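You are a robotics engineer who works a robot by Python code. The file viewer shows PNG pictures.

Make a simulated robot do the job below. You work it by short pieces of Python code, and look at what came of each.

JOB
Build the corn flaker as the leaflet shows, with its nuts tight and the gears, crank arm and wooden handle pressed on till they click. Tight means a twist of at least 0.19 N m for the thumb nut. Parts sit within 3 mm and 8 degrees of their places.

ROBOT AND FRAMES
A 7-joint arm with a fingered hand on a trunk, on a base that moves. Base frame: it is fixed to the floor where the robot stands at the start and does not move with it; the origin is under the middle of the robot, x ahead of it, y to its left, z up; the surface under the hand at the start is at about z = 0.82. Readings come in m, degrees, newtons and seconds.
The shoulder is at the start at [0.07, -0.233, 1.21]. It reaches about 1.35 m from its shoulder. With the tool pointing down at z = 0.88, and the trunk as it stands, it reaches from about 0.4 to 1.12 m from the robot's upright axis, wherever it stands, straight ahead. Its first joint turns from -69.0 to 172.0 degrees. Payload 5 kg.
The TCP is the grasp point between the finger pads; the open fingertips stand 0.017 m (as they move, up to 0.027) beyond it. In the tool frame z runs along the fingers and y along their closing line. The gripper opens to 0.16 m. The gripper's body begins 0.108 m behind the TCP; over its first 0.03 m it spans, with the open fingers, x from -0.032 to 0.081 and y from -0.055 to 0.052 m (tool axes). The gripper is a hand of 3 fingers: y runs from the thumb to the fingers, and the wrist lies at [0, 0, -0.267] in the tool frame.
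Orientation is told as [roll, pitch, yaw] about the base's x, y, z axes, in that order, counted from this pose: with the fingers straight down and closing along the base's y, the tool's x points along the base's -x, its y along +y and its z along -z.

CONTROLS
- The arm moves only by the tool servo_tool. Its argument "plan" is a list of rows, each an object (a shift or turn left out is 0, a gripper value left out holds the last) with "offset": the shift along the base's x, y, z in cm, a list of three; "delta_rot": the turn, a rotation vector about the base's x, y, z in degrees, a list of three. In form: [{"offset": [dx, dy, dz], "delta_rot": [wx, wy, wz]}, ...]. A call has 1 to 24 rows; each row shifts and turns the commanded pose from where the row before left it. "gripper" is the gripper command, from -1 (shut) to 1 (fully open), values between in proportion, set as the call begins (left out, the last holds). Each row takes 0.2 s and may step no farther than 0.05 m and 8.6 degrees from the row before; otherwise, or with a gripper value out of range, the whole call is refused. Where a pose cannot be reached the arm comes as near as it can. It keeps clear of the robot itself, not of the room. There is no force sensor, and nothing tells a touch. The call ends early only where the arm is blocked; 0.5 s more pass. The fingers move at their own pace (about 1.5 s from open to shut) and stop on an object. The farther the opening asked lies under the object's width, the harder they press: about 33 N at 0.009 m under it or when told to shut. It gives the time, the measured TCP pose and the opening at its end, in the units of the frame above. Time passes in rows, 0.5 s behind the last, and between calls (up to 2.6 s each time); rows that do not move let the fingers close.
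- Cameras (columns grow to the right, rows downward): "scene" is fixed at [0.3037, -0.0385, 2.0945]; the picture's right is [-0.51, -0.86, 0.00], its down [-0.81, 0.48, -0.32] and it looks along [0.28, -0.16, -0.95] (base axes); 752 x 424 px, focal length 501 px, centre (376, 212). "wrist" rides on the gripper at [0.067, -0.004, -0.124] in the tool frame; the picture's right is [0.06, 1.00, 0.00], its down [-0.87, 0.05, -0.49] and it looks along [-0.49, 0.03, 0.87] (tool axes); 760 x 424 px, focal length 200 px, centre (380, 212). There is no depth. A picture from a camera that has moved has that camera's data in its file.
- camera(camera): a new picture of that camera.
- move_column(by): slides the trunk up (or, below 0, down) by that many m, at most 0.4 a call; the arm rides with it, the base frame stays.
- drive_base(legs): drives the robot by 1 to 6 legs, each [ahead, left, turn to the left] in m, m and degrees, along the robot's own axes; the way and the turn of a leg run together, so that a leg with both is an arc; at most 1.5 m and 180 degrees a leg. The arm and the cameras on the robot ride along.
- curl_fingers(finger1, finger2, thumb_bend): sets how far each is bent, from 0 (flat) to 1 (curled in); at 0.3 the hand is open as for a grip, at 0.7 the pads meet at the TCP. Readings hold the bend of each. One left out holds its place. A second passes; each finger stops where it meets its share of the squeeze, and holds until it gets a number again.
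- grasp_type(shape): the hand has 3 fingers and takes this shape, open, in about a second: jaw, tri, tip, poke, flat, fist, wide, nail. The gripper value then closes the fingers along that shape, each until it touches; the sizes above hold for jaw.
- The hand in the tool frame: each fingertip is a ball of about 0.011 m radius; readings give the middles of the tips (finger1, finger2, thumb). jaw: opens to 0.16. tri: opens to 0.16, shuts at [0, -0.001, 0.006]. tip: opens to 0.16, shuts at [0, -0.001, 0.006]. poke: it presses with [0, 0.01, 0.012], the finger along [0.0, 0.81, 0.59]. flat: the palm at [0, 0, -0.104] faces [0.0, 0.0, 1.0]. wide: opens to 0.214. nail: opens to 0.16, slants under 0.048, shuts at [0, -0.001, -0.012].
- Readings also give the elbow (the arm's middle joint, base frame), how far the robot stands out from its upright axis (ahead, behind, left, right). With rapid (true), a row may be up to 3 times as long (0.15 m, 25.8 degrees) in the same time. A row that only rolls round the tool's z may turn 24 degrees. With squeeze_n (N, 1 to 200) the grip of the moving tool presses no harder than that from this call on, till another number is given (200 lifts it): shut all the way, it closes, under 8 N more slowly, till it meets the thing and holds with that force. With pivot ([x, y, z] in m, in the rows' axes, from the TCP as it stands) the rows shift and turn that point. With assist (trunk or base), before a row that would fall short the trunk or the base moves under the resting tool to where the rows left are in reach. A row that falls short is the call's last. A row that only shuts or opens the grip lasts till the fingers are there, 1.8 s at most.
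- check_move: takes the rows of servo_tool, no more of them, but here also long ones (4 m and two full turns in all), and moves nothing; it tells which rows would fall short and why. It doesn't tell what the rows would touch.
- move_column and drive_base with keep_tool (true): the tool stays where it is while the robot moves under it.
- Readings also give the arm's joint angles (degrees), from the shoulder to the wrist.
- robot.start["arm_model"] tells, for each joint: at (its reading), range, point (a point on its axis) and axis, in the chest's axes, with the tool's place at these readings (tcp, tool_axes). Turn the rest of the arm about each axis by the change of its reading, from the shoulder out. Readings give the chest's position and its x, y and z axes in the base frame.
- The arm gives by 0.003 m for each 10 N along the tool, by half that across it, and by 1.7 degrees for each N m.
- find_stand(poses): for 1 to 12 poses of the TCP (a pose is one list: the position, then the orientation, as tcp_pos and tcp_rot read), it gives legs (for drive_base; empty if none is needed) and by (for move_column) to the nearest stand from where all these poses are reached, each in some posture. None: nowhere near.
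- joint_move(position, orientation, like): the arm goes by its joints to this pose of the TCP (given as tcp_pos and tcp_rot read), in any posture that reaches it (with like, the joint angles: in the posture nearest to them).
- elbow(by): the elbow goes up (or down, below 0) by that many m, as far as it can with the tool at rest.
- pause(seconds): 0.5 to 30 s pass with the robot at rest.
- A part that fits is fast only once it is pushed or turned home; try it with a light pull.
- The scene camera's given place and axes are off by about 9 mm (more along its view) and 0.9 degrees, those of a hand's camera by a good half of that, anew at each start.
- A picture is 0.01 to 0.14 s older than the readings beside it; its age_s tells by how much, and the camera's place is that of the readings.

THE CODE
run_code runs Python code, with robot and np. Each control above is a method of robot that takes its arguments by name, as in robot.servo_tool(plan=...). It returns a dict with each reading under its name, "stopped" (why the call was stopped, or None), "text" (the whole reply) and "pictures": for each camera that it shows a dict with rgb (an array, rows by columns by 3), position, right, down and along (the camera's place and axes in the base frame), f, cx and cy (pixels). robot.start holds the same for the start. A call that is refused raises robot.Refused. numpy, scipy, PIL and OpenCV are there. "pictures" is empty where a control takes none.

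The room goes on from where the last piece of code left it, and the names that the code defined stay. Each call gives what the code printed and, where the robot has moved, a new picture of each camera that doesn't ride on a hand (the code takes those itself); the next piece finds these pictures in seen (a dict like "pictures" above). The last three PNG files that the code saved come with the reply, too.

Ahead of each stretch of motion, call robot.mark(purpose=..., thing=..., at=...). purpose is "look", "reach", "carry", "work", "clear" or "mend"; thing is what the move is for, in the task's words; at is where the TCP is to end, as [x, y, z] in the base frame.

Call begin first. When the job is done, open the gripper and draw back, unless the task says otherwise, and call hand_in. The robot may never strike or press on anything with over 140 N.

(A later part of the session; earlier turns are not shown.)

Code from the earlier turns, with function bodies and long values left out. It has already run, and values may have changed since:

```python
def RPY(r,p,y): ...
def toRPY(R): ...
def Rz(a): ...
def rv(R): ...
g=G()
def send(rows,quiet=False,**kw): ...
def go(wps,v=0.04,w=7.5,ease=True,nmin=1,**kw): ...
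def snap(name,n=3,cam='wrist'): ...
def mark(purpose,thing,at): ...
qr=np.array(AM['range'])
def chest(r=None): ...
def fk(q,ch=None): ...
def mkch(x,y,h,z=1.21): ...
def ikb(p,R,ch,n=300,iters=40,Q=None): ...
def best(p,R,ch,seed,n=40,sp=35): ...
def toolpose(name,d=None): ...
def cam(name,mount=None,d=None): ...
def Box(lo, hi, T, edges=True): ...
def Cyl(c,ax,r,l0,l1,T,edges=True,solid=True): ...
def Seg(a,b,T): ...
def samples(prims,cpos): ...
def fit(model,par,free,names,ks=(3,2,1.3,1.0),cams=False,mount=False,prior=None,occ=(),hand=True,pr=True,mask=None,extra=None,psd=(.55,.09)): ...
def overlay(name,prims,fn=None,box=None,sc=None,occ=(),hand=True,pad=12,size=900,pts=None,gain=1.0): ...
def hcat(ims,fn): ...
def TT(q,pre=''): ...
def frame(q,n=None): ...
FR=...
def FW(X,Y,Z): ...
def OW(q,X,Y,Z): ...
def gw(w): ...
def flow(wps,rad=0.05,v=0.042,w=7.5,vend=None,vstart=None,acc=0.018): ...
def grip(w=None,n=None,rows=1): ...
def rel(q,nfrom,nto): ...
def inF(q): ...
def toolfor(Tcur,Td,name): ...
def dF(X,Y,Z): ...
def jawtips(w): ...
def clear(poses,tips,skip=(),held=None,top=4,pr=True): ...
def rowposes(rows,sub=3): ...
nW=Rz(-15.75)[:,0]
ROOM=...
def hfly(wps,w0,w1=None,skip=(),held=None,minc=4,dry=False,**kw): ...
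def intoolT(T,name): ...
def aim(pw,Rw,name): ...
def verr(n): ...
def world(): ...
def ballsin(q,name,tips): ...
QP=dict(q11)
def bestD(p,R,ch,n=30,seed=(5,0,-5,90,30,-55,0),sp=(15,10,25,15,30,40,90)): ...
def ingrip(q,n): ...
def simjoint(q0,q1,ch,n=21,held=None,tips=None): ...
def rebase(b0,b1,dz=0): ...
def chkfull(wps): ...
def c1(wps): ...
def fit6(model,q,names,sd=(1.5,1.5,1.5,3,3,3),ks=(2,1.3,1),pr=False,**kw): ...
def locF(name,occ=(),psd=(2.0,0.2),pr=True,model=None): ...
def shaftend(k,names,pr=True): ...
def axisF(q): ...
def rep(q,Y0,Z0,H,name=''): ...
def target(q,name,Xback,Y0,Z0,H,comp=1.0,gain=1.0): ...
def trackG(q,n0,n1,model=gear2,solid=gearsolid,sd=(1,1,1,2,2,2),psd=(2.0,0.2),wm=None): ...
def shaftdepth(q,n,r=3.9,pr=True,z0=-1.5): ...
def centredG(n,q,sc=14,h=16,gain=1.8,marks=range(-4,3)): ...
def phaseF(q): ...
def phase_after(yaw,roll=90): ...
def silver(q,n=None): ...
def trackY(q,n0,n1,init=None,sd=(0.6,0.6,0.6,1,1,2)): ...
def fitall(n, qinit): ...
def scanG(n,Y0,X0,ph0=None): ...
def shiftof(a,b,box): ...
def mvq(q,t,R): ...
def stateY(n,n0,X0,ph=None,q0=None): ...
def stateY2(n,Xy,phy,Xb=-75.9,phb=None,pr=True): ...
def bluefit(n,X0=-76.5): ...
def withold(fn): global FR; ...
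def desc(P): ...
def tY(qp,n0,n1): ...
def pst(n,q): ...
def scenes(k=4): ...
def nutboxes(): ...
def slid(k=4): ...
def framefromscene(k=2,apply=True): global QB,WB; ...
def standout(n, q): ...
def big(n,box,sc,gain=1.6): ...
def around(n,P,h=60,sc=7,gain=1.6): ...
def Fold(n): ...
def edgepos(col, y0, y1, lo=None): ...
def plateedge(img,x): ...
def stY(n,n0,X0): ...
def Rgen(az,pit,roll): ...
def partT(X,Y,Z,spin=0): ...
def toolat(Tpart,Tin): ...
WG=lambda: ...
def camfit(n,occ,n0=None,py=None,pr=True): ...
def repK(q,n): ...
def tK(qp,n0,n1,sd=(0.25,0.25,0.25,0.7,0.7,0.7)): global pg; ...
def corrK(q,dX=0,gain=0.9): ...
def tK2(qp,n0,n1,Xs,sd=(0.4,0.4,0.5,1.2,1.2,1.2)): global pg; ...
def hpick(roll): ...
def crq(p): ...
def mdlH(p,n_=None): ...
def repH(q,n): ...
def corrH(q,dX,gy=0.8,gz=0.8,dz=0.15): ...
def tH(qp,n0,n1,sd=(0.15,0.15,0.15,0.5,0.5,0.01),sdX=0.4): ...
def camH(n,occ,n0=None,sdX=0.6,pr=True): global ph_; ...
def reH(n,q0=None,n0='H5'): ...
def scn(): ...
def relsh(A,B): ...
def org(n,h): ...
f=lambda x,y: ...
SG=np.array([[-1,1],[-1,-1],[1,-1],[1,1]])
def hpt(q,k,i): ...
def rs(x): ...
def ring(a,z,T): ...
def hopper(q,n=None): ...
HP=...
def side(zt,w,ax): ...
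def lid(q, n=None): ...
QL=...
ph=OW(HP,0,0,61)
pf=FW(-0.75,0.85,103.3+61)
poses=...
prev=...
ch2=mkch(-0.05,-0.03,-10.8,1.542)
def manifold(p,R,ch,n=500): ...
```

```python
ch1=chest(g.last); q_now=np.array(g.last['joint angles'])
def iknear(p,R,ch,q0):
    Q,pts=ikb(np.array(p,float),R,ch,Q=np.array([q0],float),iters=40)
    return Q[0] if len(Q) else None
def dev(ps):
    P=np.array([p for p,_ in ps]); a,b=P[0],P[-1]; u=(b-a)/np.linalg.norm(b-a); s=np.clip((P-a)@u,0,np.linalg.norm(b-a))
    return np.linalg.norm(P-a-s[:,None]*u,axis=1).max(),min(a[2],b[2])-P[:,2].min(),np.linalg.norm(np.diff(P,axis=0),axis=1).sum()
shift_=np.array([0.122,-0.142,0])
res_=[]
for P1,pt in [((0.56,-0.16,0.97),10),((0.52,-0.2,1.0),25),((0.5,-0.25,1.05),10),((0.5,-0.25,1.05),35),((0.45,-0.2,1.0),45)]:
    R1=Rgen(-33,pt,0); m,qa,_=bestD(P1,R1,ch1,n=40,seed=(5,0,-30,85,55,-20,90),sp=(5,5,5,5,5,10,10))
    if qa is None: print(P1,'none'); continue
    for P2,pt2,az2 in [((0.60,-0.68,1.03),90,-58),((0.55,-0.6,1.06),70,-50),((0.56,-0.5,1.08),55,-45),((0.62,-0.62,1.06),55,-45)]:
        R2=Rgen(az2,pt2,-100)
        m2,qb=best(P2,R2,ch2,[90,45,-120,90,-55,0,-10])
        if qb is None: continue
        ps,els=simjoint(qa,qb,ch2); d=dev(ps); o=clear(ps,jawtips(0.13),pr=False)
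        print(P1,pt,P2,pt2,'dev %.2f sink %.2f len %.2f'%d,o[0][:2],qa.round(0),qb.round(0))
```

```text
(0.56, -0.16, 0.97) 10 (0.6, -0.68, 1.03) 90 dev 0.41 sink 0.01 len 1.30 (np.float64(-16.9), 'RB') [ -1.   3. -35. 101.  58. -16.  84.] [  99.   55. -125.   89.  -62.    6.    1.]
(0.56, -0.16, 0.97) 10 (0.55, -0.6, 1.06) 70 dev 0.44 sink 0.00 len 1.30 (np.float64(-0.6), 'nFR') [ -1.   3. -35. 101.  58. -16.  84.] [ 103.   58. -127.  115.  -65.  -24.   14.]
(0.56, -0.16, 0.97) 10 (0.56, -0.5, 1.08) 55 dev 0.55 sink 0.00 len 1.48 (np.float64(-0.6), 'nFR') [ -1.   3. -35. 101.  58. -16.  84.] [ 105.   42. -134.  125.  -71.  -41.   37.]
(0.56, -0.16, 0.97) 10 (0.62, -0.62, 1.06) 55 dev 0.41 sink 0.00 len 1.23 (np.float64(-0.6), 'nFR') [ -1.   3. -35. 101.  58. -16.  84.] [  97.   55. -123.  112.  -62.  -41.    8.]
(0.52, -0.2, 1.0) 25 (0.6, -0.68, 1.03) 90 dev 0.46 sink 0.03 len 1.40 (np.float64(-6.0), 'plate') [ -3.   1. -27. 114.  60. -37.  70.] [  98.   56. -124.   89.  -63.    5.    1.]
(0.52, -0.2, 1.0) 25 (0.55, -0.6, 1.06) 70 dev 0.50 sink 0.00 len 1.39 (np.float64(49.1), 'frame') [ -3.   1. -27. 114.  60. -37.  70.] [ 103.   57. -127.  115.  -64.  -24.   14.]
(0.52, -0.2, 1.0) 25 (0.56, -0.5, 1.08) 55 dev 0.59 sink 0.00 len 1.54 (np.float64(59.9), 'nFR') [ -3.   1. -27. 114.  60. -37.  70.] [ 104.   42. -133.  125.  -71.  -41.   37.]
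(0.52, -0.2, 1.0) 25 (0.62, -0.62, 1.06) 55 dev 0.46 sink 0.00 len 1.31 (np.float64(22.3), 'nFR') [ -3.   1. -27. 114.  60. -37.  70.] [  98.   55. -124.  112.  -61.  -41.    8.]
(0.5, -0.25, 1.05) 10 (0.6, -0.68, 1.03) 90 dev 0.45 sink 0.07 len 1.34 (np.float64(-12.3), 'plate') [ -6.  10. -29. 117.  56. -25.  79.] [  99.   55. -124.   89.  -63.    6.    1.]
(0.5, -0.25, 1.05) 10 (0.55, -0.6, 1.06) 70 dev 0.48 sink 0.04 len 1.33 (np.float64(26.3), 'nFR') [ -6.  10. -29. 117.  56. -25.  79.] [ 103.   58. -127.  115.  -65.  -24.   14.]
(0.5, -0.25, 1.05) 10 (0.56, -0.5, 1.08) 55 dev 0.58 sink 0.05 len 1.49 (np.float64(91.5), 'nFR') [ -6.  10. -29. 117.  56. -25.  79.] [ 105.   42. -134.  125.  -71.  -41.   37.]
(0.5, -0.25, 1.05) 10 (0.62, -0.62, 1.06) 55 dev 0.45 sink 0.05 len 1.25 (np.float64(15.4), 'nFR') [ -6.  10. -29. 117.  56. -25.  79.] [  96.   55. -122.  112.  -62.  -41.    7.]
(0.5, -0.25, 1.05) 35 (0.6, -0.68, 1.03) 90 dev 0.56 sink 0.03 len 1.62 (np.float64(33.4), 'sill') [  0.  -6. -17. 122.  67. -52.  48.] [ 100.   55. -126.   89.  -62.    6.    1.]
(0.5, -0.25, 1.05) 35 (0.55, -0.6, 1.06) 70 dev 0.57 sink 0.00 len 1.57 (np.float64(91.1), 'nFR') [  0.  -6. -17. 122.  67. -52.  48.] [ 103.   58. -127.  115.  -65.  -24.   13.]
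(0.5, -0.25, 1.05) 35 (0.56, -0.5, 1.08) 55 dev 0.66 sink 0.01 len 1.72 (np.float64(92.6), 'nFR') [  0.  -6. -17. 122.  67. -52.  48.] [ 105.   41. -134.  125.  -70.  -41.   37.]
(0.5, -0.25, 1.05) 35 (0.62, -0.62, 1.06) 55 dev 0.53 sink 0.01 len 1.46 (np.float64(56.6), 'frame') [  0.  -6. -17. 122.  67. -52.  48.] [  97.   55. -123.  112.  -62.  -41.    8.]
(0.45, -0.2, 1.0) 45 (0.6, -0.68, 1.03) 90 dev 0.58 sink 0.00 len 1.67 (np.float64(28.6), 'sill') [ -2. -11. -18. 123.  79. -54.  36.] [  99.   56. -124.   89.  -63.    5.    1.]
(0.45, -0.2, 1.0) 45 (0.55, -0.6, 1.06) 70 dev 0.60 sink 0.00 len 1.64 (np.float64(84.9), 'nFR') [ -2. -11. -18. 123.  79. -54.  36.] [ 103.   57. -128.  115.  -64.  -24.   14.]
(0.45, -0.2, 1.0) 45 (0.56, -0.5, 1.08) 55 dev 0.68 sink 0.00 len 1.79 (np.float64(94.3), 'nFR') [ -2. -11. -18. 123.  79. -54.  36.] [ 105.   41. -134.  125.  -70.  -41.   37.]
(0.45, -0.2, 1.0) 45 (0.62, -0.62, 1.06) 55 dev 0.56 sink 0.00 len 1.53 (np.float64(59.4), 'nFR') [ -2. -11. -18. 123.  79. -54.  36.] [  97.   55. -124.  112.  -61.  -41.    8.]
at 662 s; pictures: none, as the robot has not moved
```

```python
def jac(q,ch):
    p,R,pts,ax=fk(q,ch); J=np.zeros((6,7))
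    for i in range(7):
        d=np.zeros(7); d[i]=0.01; p2,R2,_,_=fk(q+d,ch); J[:3,i]=(p2-p)/np.radians(0.01); J[3:,i]=np.radians(rv(R2@R.T))/np.radians(0.01)*0.3
    return J,p,R,pts
def swivel(p,R,ch,q0,nmax=250):
    q=np.array(q0,float); nv=None; tr=[]
    for it in range(nmax):
        for k in range(3):
            J,pp,RR,pts=jac(q,ch); e=np.r_[p-pp,np.radians(rv(R@RR.T))*0.3]; q=q+np.degrees(np.linalg.pinv(J)@e)
        v=np.linalg.svd(J)[2][-1]
        if nv is None: v=v*(-np.sign(v[2]))
        elif v@nv<0: v=-v
        nv=v; tr.append(np.r_[q,pts[3,2],np.minimum(q-qr[:,0],qr[:,1]-q)[:6].min()]); q=q+v*3
        if q[2]<-135 or tr[-1][-1]<-8: break
    return np.array(tr)
for ch,nm,P in [(ch1,'here',(0.58,-0.4,1.06)),(ch1,'here',(0.55,-0.3,1.0)),(ch2,'new',(0.66,-0.45,1.06)),(ch2,'new',(0.58,-0.55,1.04))]:
  for az in (-33,-10,-55):
    for pt in (0,20):
        R=Rgen(az,pt,90); m,qa,_=bestD(P,R,ch,n=30,seed=(5,0,-30,95,55,-20,10),sp=(5,5,5,5,5,10,10))
        if qa is None: print(nm,P,az,pt,'none'); continue
        tr=swivel(np.array(P),R,ch,qa); print(nm,P,az,pt,'min margin %.0f'%tr[:,-1].min(),'start',tr[0,:7].round(0),'end',tr[-1,:8].round(1))
```

```text
here (0.58, -0.4, 1.06) -33 0 min margin -9 start [  1.  19. -21. 104.  44. -18.   7.] end [ 45.4  43.6 -99.2  98.8  93.  -47.8  28.5   1.2]
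here (0.58, -0.4, 1.06) -33 20 min margin 12 start [  6.  25. -25. 111.  47. -49.   7.] end [  79.7   46.7 -134.8  110.    59.1  -78.4   75.6    1.4]
here (0.58, -0.4, 1.06) -10 0 min margin 5 start [  1.  41. -28. 106.  28. -14.  34.] end [  68.5   50.3 -134.3  101.    79.   -38.4   60.2    1.4]
here (0.58, -0.4, 1.06) -10 20 min margin 13 start [  4.  46. -25. 113.   8. -38.  45.] end [  81.6   58.  -134.4  111.5   41.3  -47.8   80.7    1.5]
here (0.58, -0.4, 1.06) -55 0 min margin -9 start [  7.   2. -18.  96.  63. -10.  -9.] end [ 22.5  23.4 -54.   91.2  93.2 -32.    1.5   1.1]
here (0.58, -0.4, 1.06) -55 20 min margin -8 start [ 11.  -2. -13. 103.  68. -32. -23.] end [ 20.9  19.4 -41.3  99.5  92.2 -48.9 -13.8   1.1]
here (0.55, -0.3, 1.0) -33 0 min margin -9 start [ -3.  12. -26. 102.  49. -10.   3.] end [ 29.9  34.2 -84.6  96.8  93.2 -36.4  18.8   1.1]
here (0.55, -0.3, 1.0) -33 20 min margin -9 start [ -1.  11. -24. 110.  50. -37.  -6.] end [ 39.8  38.5 -91.4 106.2  93.  -62.9  17.1   1.2]
here (0.55, -0.3, 1.0) -10 0 min margin -9 start [ -2.  33. -34. 105.  35. -10.  25.] end [  60.9   40.  -134.9   99.1   93.2  -41.3   48.4    1.3]
here (0.55, -0.3, 1.0) -10 20 min margin 13 start [  1.  38. -33. 114.  23. -38.  31.] end [  71.3   48.2 -133.9  111.6   61.1  -54.5   65.8    1.4]
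here (0.55, -0.3, 1.0) -55 0 min margin -9 start [  3.  -5. -21.  93.  65.   0.  -8.] end [ 16.1  13.6 -51.9  87.8  93.4 -21.2   1.3   1. ]
here (0.55, -0.3, 1.0) -55 20 min margin -9 start [  5.  -7. -19. 101.  70. -23. -20.] end [ 14.8  10.5 -42.1  98.   92.6 -38.1 -13.2   1. ]
new (0.66, -0.45, 1.06) -33 0 min margin -8 start [ -4.  12. -24. 110.  49. -15.  -2.] end [ 27.2  36.5 -77.7 105.4  92.  -35.6  11.4   1.1]
new (0.66, -0.45, 1.06) -33 20 min margin -8 start [  1.  13. -25. 116.  56. -43. -11.] end [ 31.4  38.7 -75.4 113.5  92.4 -60.4   3.9   1.2]
new (0.66, -0.45, 1.06) -10 0 min margin -9 start [ -1.  38. -35. 112.  37. -17.  25.] end [  64.4   44.4 -134.3  107.4   92.9  -40.8   44.1    1.3]
new (0.66, -0.45, 1.06) -10 20 min margin 12 start [  2.  42. -31. 120.  21. -44.  33.] end [  76.5   52.2 -134.9  118.1   59.   -56.1   64.9    1.4]
new (0.66, -0.45, 1.06) -55 0 min margin -9 start [  2.  -4. -21. 101.  66.  -4. -14.] end [ 14.7  14.  -47.9  96.8  92.8 -20.4  -7.    1. ]
new (0.66, -0.45, 1.06) -55 20 min margin -9 start [  6.  -8. -17. 108.  72. -25. -28.] end [ 13.9   7.9 -36.6 105.3  93.2 -36.4 -23.6   1. ]
new (0.58, -0.55, 1.04) -33 0 min margin -8 start [-10.  28. -26. 113.  53. -17.  12.] end [ 25.   48.9 -82.7 109.   92.2 -34.5  22.2   1.2]
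new (0.58, -0.55, 1.04) -33 20 min margin -9 start [ -4.  36. -30. 120.  55. -48.  12.] end [  47.7   54.2 -105.8  117.8   92.9  -63.    27.5    1.3]
new (0.58, -0.55, 1.04) -10 0 min margin -5 start [-11.  49. -30. 113.  38. -10.  36.] end [  60.3   56.1 -134.3  108.4   88.7  -30.3   51.2    1.4]
new (0.58, -0.55, 1.04) -10 20 min margin 14 start [-13.  50. -18. 121.  15. -34.  43.] end [  71.5   65.8 -133.4  119.4   56.4  -43.    64.3    1.4]
new (0.58, -0.55, 1.04) -55 0 min margin -9 start [ -4.   7. -19. 107.  65. -10.  -7.] end [  8.5  26.1 -47.3 103.6  92.6 -24.2  -0.7   1. ]
new (0.58, -0.55, 1.04) -55 20 min margin -9 start [ -2.  -1. -11. 115.  65. -31. -23.] end [  8.   22.2 -37.1 112.5  93.1 -43.6 -16.4   1. ]
at 662 s; pictures: none, as the robot has not moved
```

```python
w0=(g.p+dF(-42,0,8),g.R)
cands={
'A':[w0,((0.585,-0.2,0.98),Rgen(-25,14,35)),((0.58,-0.40,1.06),Rgen(-15,22,110)),((0.55,-0.52,1.07),Rgen(-30,55,180)),((0.52,-0.60,1.05),Rgen(-58,90,260))],
'B':[w0,((0.585,-0.2,0.98),Rgen(-25,14,35)),((0.58,-0.40,1.06),Rgen(-10,20,90)),((0.55,-0.52,1.07),Rgen(-15,50,170)),((0.52,-0.60,1.05),Rgen(-58,90,260))],
'C':[w0,((0.57,-0.25,1.0),Rgen(-33,25,50)),((0.55,-0.45,1.06),Rgen(-40,55,150)),((0.52,-0.60,1.05),Rgen(-58,90,260))],
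}
for k,w in cands.items():
    print(k,chkfull(w+[((0.46,-0.45,1.1),Rgen(-58,90,260))]))
print(bestD((0.46,-0.45,1.1),Rgen(-58,90,260),ch1)[0],bestD((0.52,-0.6,1.05),Rgen(-58,90,260),ch1)[0],best((0.52,-0.6,1.05),Rgen(-58,90,260),ch1,[90,45,-120,90,-55,0,10]))
```

```text
A every row is in reach
fingertips at the last pose, as now bent (base frame): [[0.435, -0.426, 1.094], [0.463, -0.415, 1.094], [0.471, -0.478, 1.097]]
B every row is in reach
fingertips at the last pose, as now bent (base frame): [[0.435, -0.426, 1.094], [0.463, -0.415, 1.094], [0.471, -0.478, 1.097]]
C would fall short: row 4, 5 (row 4: joint 6 at its end (1 is at the shoulder); short by 0.029 m and 19.0 degrees; another posture of the arm reaches the last pose; with assist the robot looks for a place from which the rows are in reach)
fingertips at the last pose, as now bent (base frame): [[0.435, -0.426, 1.094], [0.463, -0.415, 1.094], [0.471, -0.478, 1.097]]
-1 -1 (np.float64(19.641956328170778), array([  99.17229316,   52.88905945, -124.40754586,   78.27197883,
        -64.35804367,   10.90733632,   -6.78874306]))
at 662 s; pictures: scene
```

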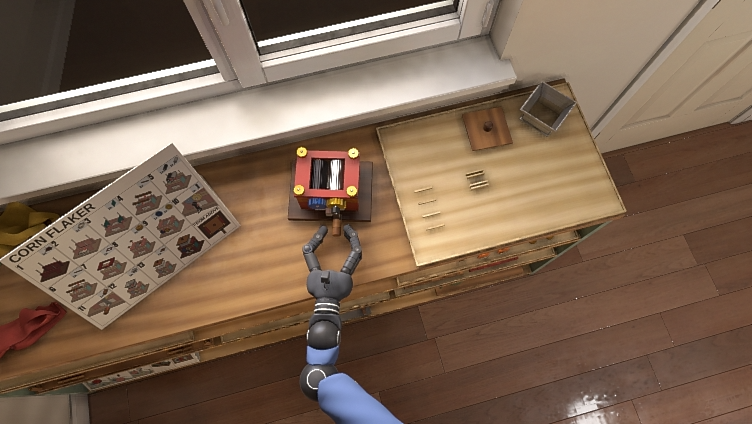

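```python
wps=cands['A']
rows=flow(wps,rad=[0.02,0.05,0.04,0.05,0],v=0.042,w=8.0); ps=rowposes(rows); print(len(rows))
clear(ps[:len(rows)//2+1],jawtips(0.04)); clear(ps[len(rows)//2:],jawtips(0.135))
n1=min(24,(len(rows)+1)//2+3)
print(robot.check_move(plan=rows[:n1])['text'].split('\n')[0])
mark('reach','hopper',OW(HP,0,0,61))
send(rows[:n1])
t=robot.check_move(plan=rows[n1:])['text']; print(t)
if t.startswith('every row'): send(rows[n1:],gripper=gw(0.135)); print(g.last['text'])
```

```text
34
clear: [(np.float64(9.4), 'HD', np.int64(0), [15, 31, 6]), (np.float64(13.2), 'table', np.int64(0), [-15, 31, 6]), (np.float64(19.7), 'CR', np.int64(0), [15, 31, 6]), (np.float64(37.1), 'frame', np.int64(0), [-15, 31, 6])]
clear: [(np.float64(50.5), 'HD', np.int64(0), [0, -81, 5]), (np.float64(58.6), 'RS', np.int64(0), [0, -81, 5]), (np.float64(59.5), 'CR', np.int64(0), [0, -81, 5]), (np.float64(74.3), 'GY', np.int64(1), [0, -81, 5])]
every row is in reach
t 666.9 stop None tcp [0.5683, -0.45, 1.0653] [43.9, -33.1, -74.3] w 0.0409 | err mm [ 0.7 -0.4  1.2] deg [ 0.46  0.07 -0.15] | q [20.7, 58.5, -34.9, 113.8, -25.0, -51.0, 40.9]
every row is in reach
fingertips at the last pose, as now bent (base frame): [[0.495, -0.576, 1.045], [0.523, -0.566, 1.045], [0.532, -0.629, 1.047]]
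t 670.2 stop None tcp [0.5192, -0.6001, 1.0522] [-0.1, 0.4, 21.6] w 0.1339 | err mm [-0.8 -0.1  2.2] deg [-0.24  0.33 -0.4 ] | q [76.8, 56.2, -83.3, 76.3, -84.2, -6.6, -13.0]
clock: 670.2
tcp_pos: [0.5192, -0.6001, 1.0522]
tcp_rot: [-0.1, 0.4, 21.6]
grip_width: 0.1339
shape: jaw
bend: [0.36, 0.36, 0.37]
fingertips: [[0.0147, 0.0777, 0.006], [-0.0151, 0.0783, 0.0064], [0.0001, -0.08, 0.0044]]
joint angles: [76.8, 56.2, -83.3, 76.3, -84.2, -6.6, -13.0]
elbow: [0.0954, -0.6315, 1.4656]
joints allow a turn about the tool's z of: [180.0, -160.0]
trunk travel left (down, up): [-0.932, 0.008]
robot x, y, heading: [-0.1718, 0.1116, -10.8]
stands out: [0.882, 0.28, 0.28, 0.77]
chest position: [-0.1684, 0.1034, 1.5384]
chest axes: [[0.9818, -0.1899, -0.0046], [0.1899, 0.9818, 0.0056], [0.0035, -0.0064, 1.0]]
at 670 s; pictures: scene
```

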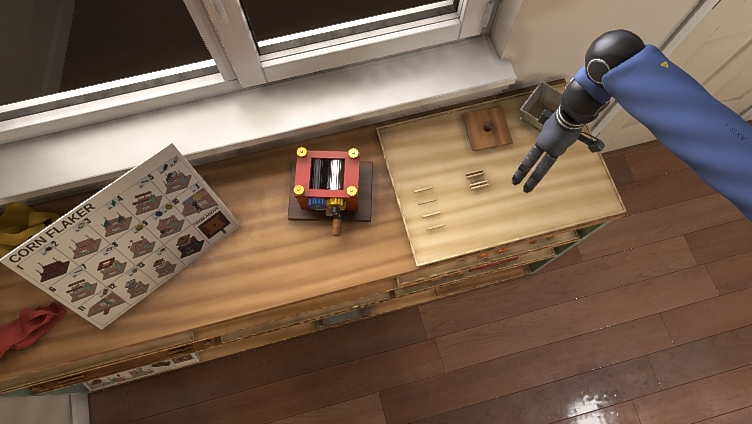

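```python
ph=OW(HP,0,0,61)
for q0 in ([77,56,-83,76,-84,-7,-13],[90,45,-120,70,-55,0,20]):
    q=iknear(ph,RPY(0,0,22),ch2,q0)
    if q is None: print('none'); continue
    p_,R_2,pts,axs=fk(q,ch2); print(q.round(0),[(round(float(x[:2]@nW[:2]),3),round(float(x[2]),2)) for x in pts[3:]], 'axes.n',[round(float(a[:2]@nW[:2]),2) for a in axs[4:6]])
clear([(ph,RPY(0,0,22)),(ph+[0,0,0.06],RPY(0,0,22))],jawtips(0.135),skip=('hopper',))
b0=g.last['robot x, y, heading']; z0=g.last['chest position'][2]
r=robot.drive_base(legs=[[0.14,-0.11,0]]); g.last=r; b1=r['robot x, y, heading']; rebase(b0,b1); print(r['text']); print(g.p)
snap('HO1')
overlay('HO1',hopper(HP)+lid(QL),'a.png',box=[150,20,620,330],size=1400,gain=1.2)
```

```text
[ 68.  47. -87.  51. -71.  -3. -30.] [(0.459, 1.39), (0.859, 1.25), (0.859, 1.16), (0.859, 1.1)] axes.n [0.13, 0.99]
[  85.   44. -128.   57.  -51.   18.  -12.] [(0.496, 1.49), (0.846, 1.25), (0.859, 1.16), (0.859, 1.1)] axes.n [0.41, 0.9]
clear: [(np.float64(43.4), 'trayfloor', np.int64(0), [15, 77, 6]), (np.float64(45.7), 'wall', np.int64(0), [0, -78, -20]), (np.float64(46.0), 'lid', np.int64(0), [-15, 77, 6]), (np.float64(48.2), 'table', np.int64(0), [15, 77, 6])]
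clock: 672.4
tcp_pos: [0.637, -0.7297, 1.0506]
tcp_rot: [-0.1, 0.4, 21.5]
grip_width: 0.1339
shape: jaw
bend: [0.36, 0.36, 0.37]
fingertips: [[0.0147, 0.0777, 0.006], [-0.0151, 0.0783, 0.0064], [0.0001, -0.08, 0.0044]]
joint angles: [76.8, 56.1, -83.3, 76.4, -84.3, -6.7, -12.8]
elbow: [0.2169, -0.76, 1.4649]
trunk travel left (down, up): [-0.93, 0.01]
robot x, y, heading: [-0.059, -0.0169, -10.5]
stands out: [0.883, 0.28, 0.28, 0.771]
chest position: [-0.0515, -0.0289, 1.5394]
chest axes: [[0.9821, -0.1881, -0.0051], [0.1881, 0.9821, 0.0061], [0.0039, -0.0069, 1.0]]
[ 0.63651643 -0.72486801  1.05      ]
at 672 s; pictures: scene, a.png
```

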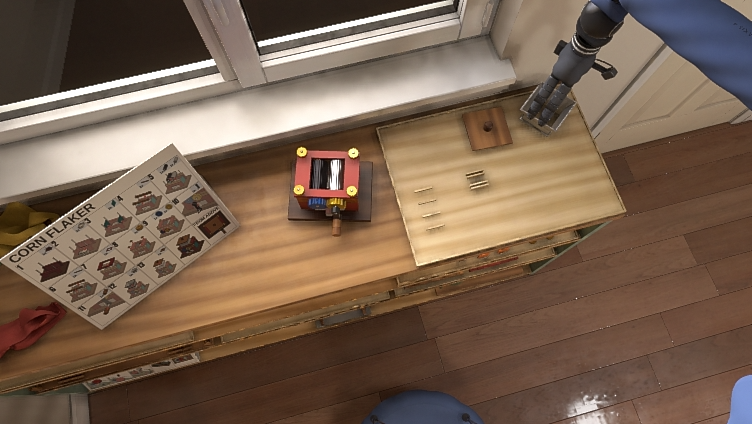

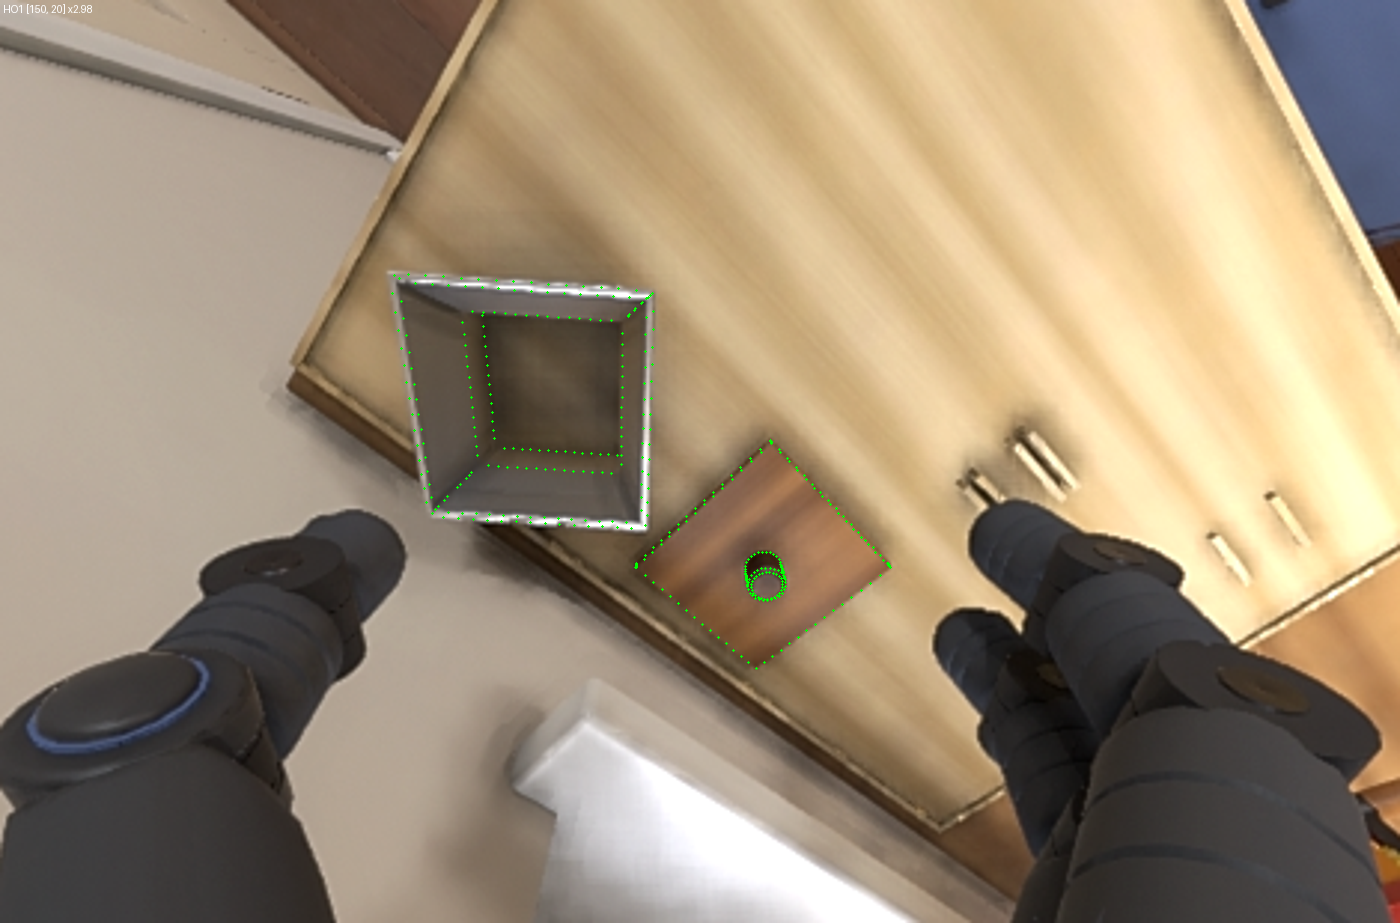

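```python
q=fit(hopper,HP,dict(x=3,y=3,z=2,yaw=1),['HO1'])
Rh=RPY(0,0,q['yaw']); pw=OW(q,0,0,61)-Rh@np.array([0,-0.0015,0])
pc,Rc=aim(pw+[0,0,0.03],Rh,'HO1')
hfly([(pc+[0,0.004,0.035],Rc),(pc,Rc)],0.135,rad=[0.04,0])
snap('HO2'); hq2=fit(hopper,q,dict(x=3,y=3,z=2,yaw=1),['HO2'],ks=(4,2.5,1.3,1))
hq2=fit(hopper,hq2,dict(x=3,y=3,z=2,yaw=1,at=0.5,H=0.5,an=0.5,hn=1,t=0.5,tt=0.3,ai=1),['HO2'],ks=(2,1.3,1))
print(ingrip(hq2,'HO2'),toRPY(toolpose('HO2')[1]))
overlay('HO2',hopper(hq2),'a.png',box=[230,40,540,330],size=1100,gain=1.3)
```

```text
x=667.58(0.14) y=-797.31(0.11) z=830.67(0.37) yaw=22.02(0.12)
HO1:n187/0.29
clear: [(np.float64(17.0), 'hopper', np.int64(17), [0, -81, 5]), (np.float64(47.9), 'wall', np.int64(17), [0, -78, -20]), (np.float64(68.5), 'lid', np.int64(17), [-15, 77, 6]), (np.float64(73.5), 'trayfloor', np.int64(17), [15, 77, 6])]
t 674.7 stop None tcp [0.6663, -0.7947, 0.9216] [0.2, -0.1, 22.0] w 0.1339 | err mm [ 0.1 -4.3  1.2] deg [-0.04  0.36 -0.8 ] | q [76.2, 49.3, -98.5, 57.0, -69.0, 2.4, -24.0]
x=667.80(0.06) y=-797.65(0.07) z=830.03(0.14) yaw=21.89(0.08)
HO2:n179/0.32
x=667.88(0.28) y=-797.57(0.14) z=829.93(0.75) yaw=21.92(0.08) at=111.55(0.45) H=65.65(0.44) an=82.55(0.45) hn=31.98(0.54) t=2.90(0.27) tt=3.16(0.08) ai=77.82(1.00)
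HO2:n160/0.22
(array([-0.66, -2.17, 92.15]), 'axis', array([ 0.14, -0.17])) [ 0.17437316 -0.13825349 22.06626289]
at 675 s; pictures: scene, a.png
```

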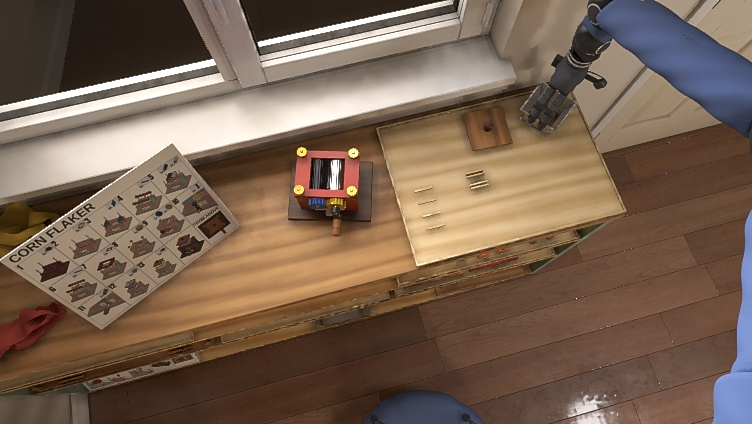

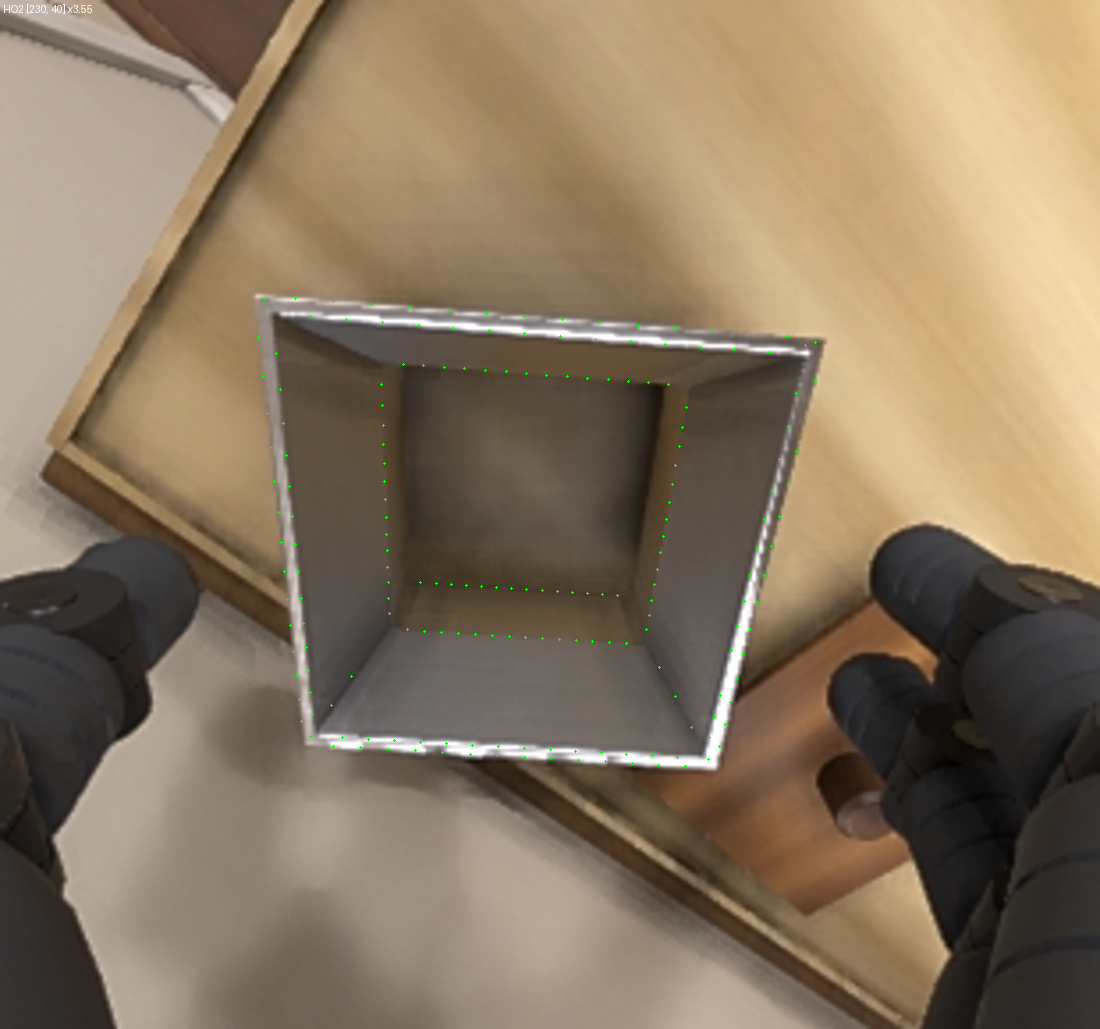

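```python
go([(g.p+g.R@np.array([-0.0004,-0.0004,0.0305]),g.R)],v=0.014,quiet=True)
grip(None,18,rows=2)
snap('HO3'); hq3=fit6(hopper,hq2,['HO3'],sd=(2,2,2,2,2,2),ks=(4,2.5,1.3,1),pr=True); print(ingrip(hq3,'HO3'),ballsin(hq3,'HO3',g.last['fingertips']))
overlay('HO3',hopper(hq3),'a.png',box=[230,40,540,330],size=1100,gain=1.3)
```

```text
t 677.6 stop None tcp [0.6677, -0.7949, 0.8896] [0.3, 0.0, 22.0] w 0.0986 | err mm [ 0.7 -4.4 -0.3] deg [ 0.01  0.5  -0.8 ] | q [74.0, 47.7, -98.6, 54.1, -66.9, 2.8, -25.1]
tips [[14.8, 57.9, 6.1], [-15.8, 58.2, 5.8], [0.0, -66.2, 5.6]] [0.46, 0.46, 0.44]
d0=0.38(0.12) d1=-0.53(0.16) d2=-0.33(0.10) d3=0.24(0.21) d4=0.08(0.09) d5=-0.00(0.08)
HO3:n147/0.19
(array([-0.24, -2.61, 60.76]), 'axis', array([ 0.12, -0.01])) [[-15.2, 60.5, 54.6], [15.3, 60.8, 55.0], [-0.2, -63.6, 55.2]]
at 678 s; pictures: scene, a.png
```

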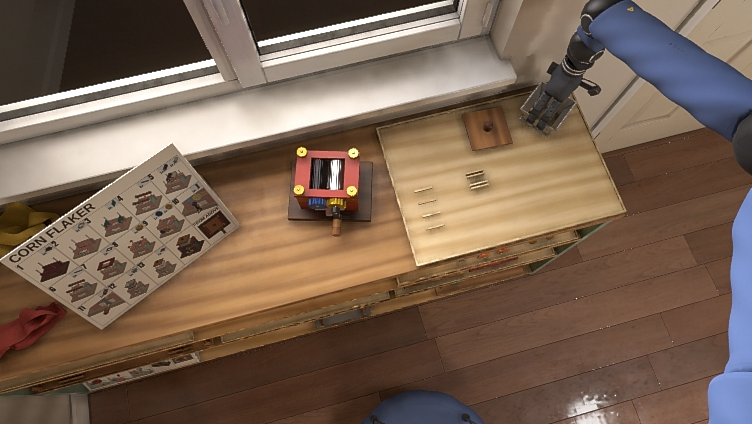

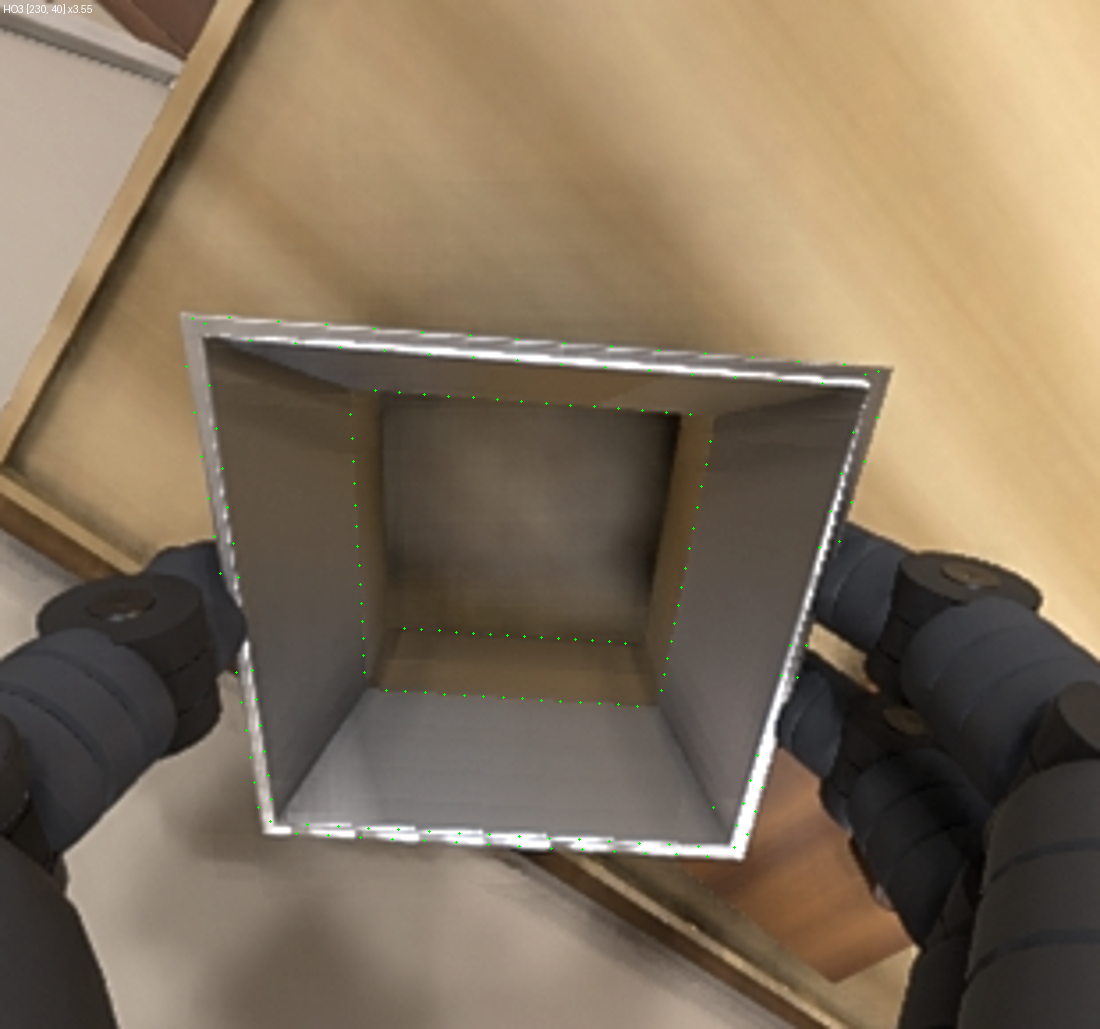

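```python
del ROOM['hopper']
X_,_=samples([P for P in hopper(hq3) if P['k']=='s']+ring(82.8,0,TT(hq3)),cam('HO3')['position']); t,R=toolpose('HO3'); heldH=((X_-t)@R,np.full(len(X_),0.0005))
TinH=intoolT(TT(hq3),'HO3')
WIN=inF(QP)[0][:2]; print(WIN, inF(QP)[1])
def hopT(Z): return FW(WIN[0],WIN[1],Z),TT(QP)[1]@Rz(90)
pw,Rw=toolat(hopT(120),TinH); pc,Rc=aim(pw,Rw,'HO3'); print(pw,toRPY(Rw))
wps=[(g.p+[-0.004,0.002,0.04],g.R),((0.615,-0.68,1.0),RPY(0,0,28)),((0.67,-0.40,1.065),RPY(0,0,46)),(pc+[0,0,0.042],Rc),(pc,Rc)]
print(c1(wps))
mark('carry','hopper',pw-[0,0,0.017])
hfly(wps,0.0986,held=heldH,skip=('trayfloor','table'),rad=[0.025,0.1,0.1,0.025,0],v=0.038,minc=5)
snap('HO4')
overlay('HO4',world()+hopper(rel(hq3,'HO3','HO4')),'a.png',box=[200,20,570,330],size=1300,gain=1.3)
```

```text
[-0.74  0.85] [ 0.11 -0.13 -0.1 ]
[ 0.77601793 -0.17452912  1.02254842] [-0.12660162 -0.22685415 57.71762954]
every row is in reach
clear: [(np.float64(2.9), 'nFL', np.int64(65), [-46, 36, 54]), (np.float64(7.4), 'nBL', np.int64(65), [-45, -42, 54]), (np.float64(8.9), 'plate', np.int64(65), [35, 39, 61]), (np.float64(11.9), 'frame', np.int64(65), [-46, 36, 54])]
not moved; rows 22
Traceback (most recent call last):
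  File "code315", line 10, in <module>
    hfly(wps,0.0986,held=heldH,skip=('trayfloor','table'),rad=[0.025,0.1,0.1,0.025,0],v=0.038,minc=5)
    ~~~~^^^^^^^^^^^^^^^^^^^^^^^^^^^^^^^^^^^^^^^^^^^^^^^^^^^^^^^^^^^^^^^^^^^^^^^^^^^^^^^^^^^^^^^^^^^^^
  File "code31", line 24, in hfly
    if bad or o[0][0]<minc: raise RuntimeError('plan')
                            ^^^^^^^^^^^^^^^^^^^^^^^^^^
RuntimeError: plan
at 678 s; pictures: scene
```

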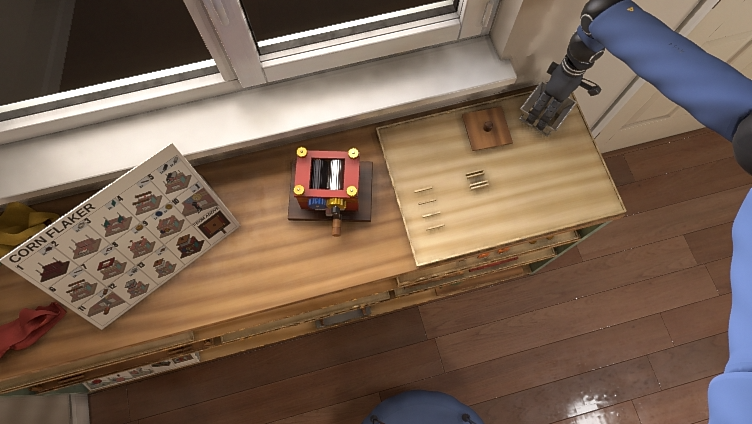

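```python
pw,Rw=toolat(hopT(135),TinH); pc,Rc=aim(pw,Rw,'HO3')
wps=[(g.p+[-0.004,0.002,0.04],g.R),((0.615,-0.68,1.0),RPY(0,0,28)),((0.67,-0.40,1.065),RPY(0,0,46)),(pc+[0,0,0.025],Rc),(pc,Rc)]
hfly(wps,0.0986,held=heldH,skip=('trayfloor','table'),rad=[0.025,0.1,0.1,0.02,0],v=0.038,minc=5)
snap('HO4')
overlay('HO4',world()+hopper(rel(hq3,'HO3','HO4')),'a.png',box=[200,20,570,330],size=1300,gain=1.3)
```

```text
clear: [(np.float64(12.5), 'nFL', np.int64(62), [-42, 33, 61]), (np.float64(16.0), 'nBL', np.int64(62), [-42, -38, 61]), (np.float64(16.9), 'frame', np.int64(62), [-46, 36, 54]), (np.float64(19.6), 'nFR', np.int64(62), [41, 33, 61])]
t 682.3 stop None tcp [0.7731, -0.1748, 1.0394] [-0.2, -0.3, 57.7] w 0.0977 | err mm [-2.6 -5.6  2.3] deg [-0.24  0.25 -0.82] | q [92.5, 14.0, -112.2, 80.4, -68.8, 5.3, -1.6]
at 682 s; pictures: scene, a.png
```

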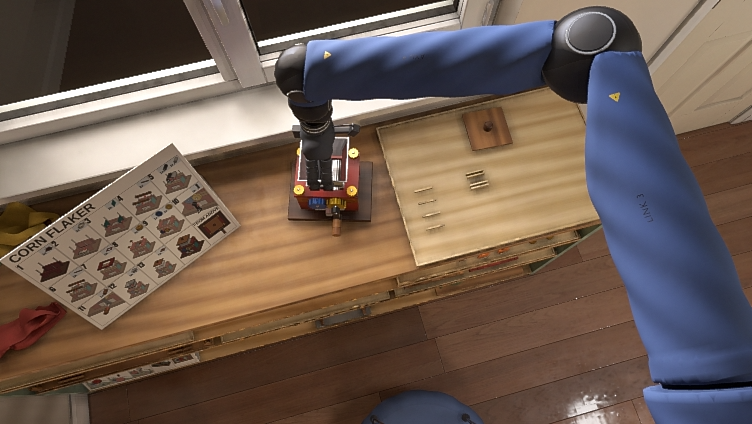

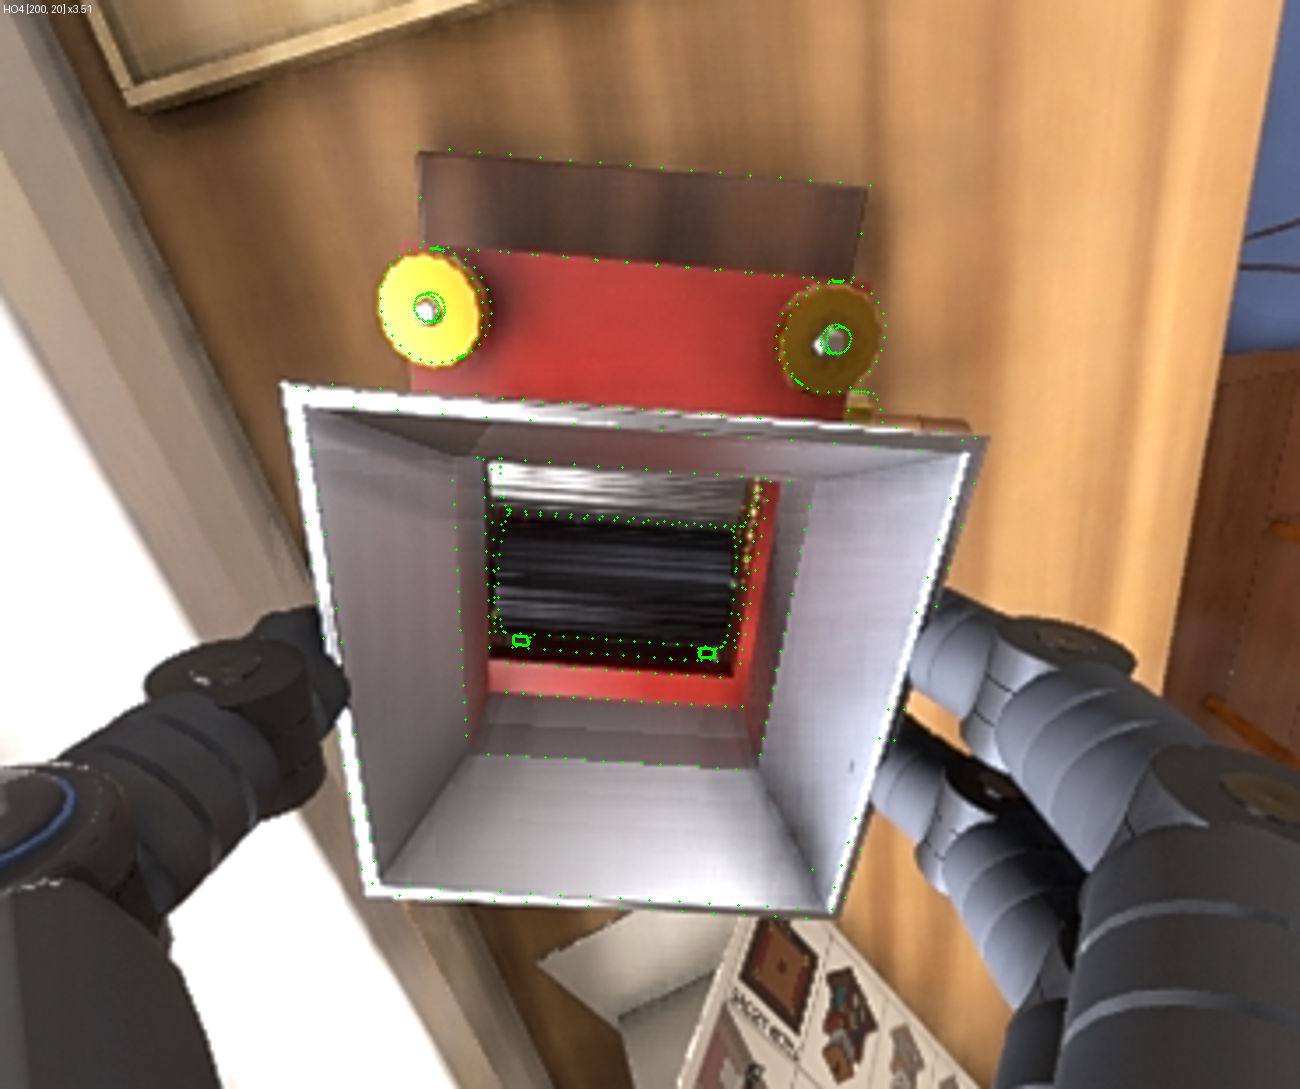

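```python
print([ (P['k'],P['e']) for P in ROOM['plate']])
def topmodel():
    T=TT(QP); a,b,wa,wb,H=QP['a']/2,QP['b']/2,QP['wa']/2,QP['wb']/2,QP['H']
    rr=lambda x,y,z:[Seg([s[0]*x,s[1]*y,z],[s2[0]*x,s2[1]*y,z],T) for s,s2 in zip(SG,np.roll(SG,-1,0))]
    P=[dict(p_,e=False) for p_ in ROOM['plate'] if p_['k']=='b']
    for p_ in P: p_['h']=p_['h']-0.0001
    P+=rr(a,b,H)+rr(wa,wb,H)+rr(wa,wb,0)+frame(FR)
    for k in ('nFR','nFL','nBR','nBL'): P+=ROOM[k]
    return P+[dict(p_,e=False) for k in ('UF','UB','RS','RB') for p_ in ROOM[k]]
def tHO(qp,n0,n1,sd=(0.7,0.7,0.7,1,1,1),new=True):
    if new: snap(n1)
    g.dp[n1]=g.dp.get(n0,np.zeros(6)).copy(); M=topmodel()
    fit(lambda q_,n:M,{'d':0},{'d':1},[n1],ks=(4,2.5,1.3,1),cams=True,occ=hopper(rel(qp,n0,n1)),psd=(2.0,0.2),pr=True)
    q=fit6(hopper,rel(qp,n0,n1),[n1],sd=sd,ks=(2.5,1.3,1)); c,e=inF(q); print('hopper off',(c[:2]-WIN).round(2),'Z',c[2],'rot',e,'grip',ingrip(q,n1),'verr',verr(n1)[0]); return q
hq4=tHO(hq3,'HO3','HO4',new=False)
overlay('HO4',topmodel()+hopper(hq4),'a.png',box=[270,50,500,290],size=1300,gain=1.2)
```

```text
[('b', False), ('b', False), ('b', False), ('b', False), ('s', True), ('s', True), ('s', True), ('s', True), ('s', True), ('s', True), ('s', True), ('s', True), ('s', True), ('s', True), ('s', True), ('s', True), ('s', True), ('s', True), ('s', True), ('s', True), ('c', 'circ'), ('c', 'circ'), ('c', 'circ'), ('c', 'circ'), ('c', 'circ'), ('c', 'circ'), ('c', 'circ'), ('c', 'circ')]
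d=0.00(1.00)
HO4:n440/0.36
   HO4 [-1.22 -0.39  1.93  0.11 -0.2  -0.21]
hopper off [-1.91 -2.31] Z 138.98 rot [-0.47 -0.34 89.8 ] grip (array([-0.28, -2.57, 60.49]), 'axis', array([ 0.09, -0.14])) verr [ 1.07 -6.93  4.12]
at 682 s; pictures: a.png
```

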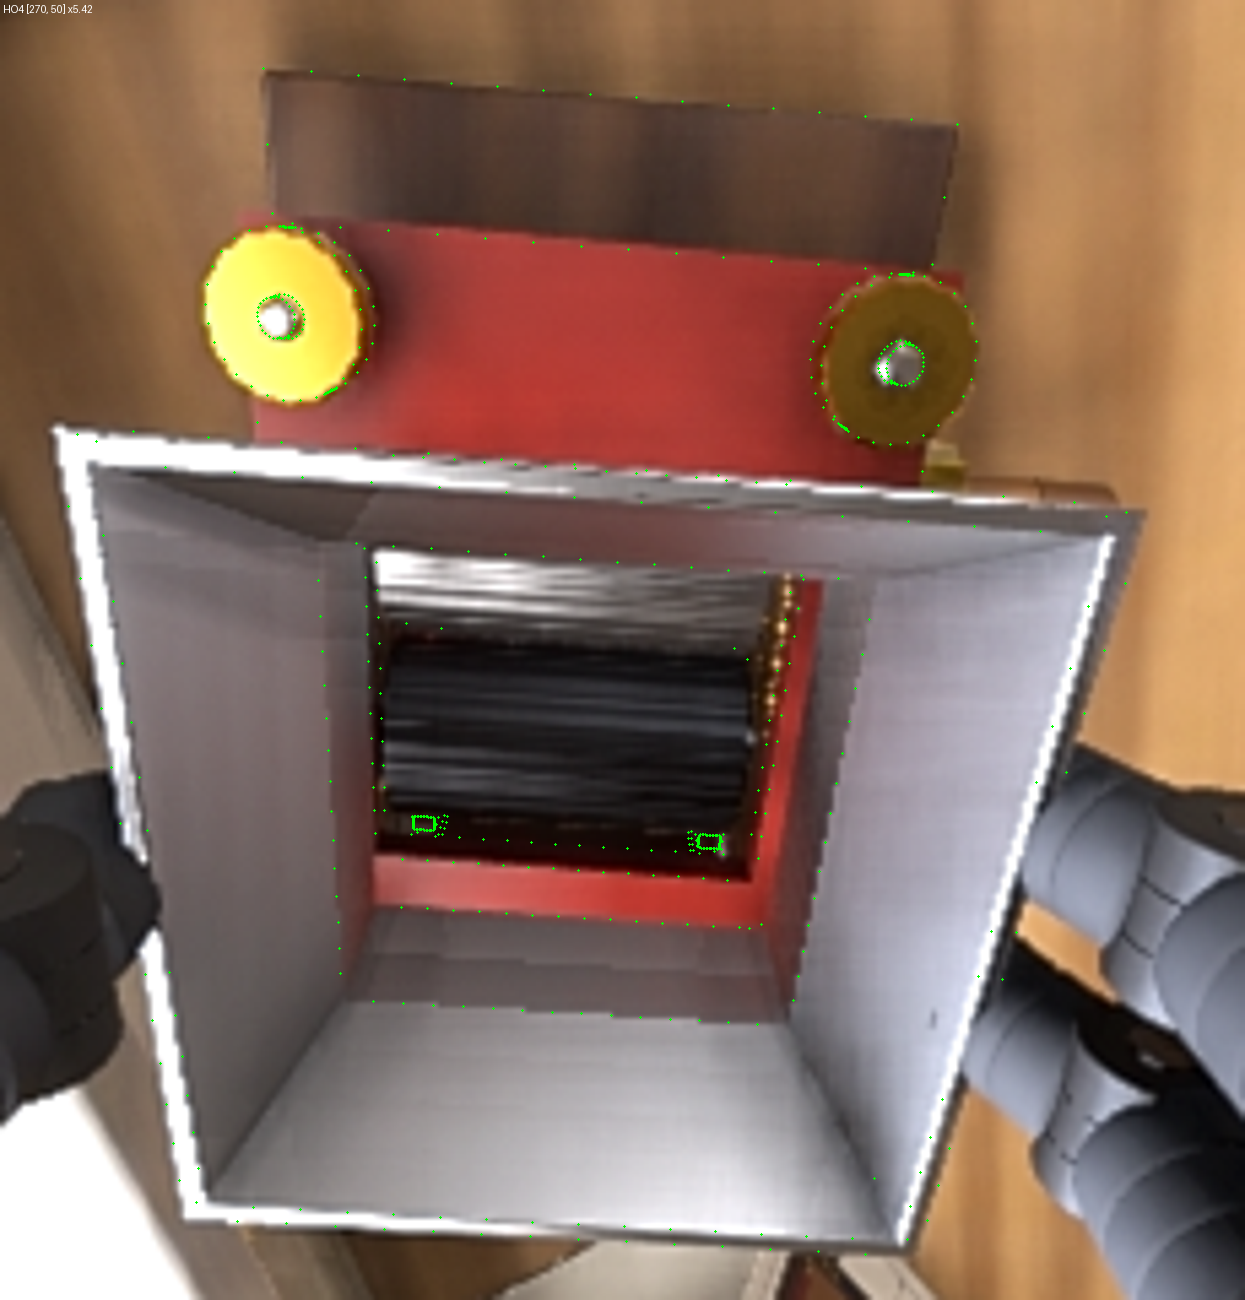

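```python
pc,Rc=toolfor(TT(hq4),hopT(113.8),'HO4')
mid=pc+[0,0,0.014]
go([(mid,Rc),(pc,Rc)],v=0.009,w=2,quiet=True)
hq5=tHO(hq4,'HO4','HO5')
overlay('HO5',topmodel()+hopper(hq5),'a.png',box=[270,50,500,290],size=1300,gain=1.2)
```

```text
d=0.00(1.00)
HO5:n388/0.37
   HO5 [-1.13 -0.4   0.47  0.09 -0.08 -0.09]
hopper off [1.73 2.1 ] Z 112.36 rot [-0.34 -0.22 89.92] grip (array([-0.16, -2.53, 60.42]), 'axis', array([ 0.18, -0.09])) verr [ 2.58 -4.93  2.6 ]
at 683 s; pictures: scene, a.png
```

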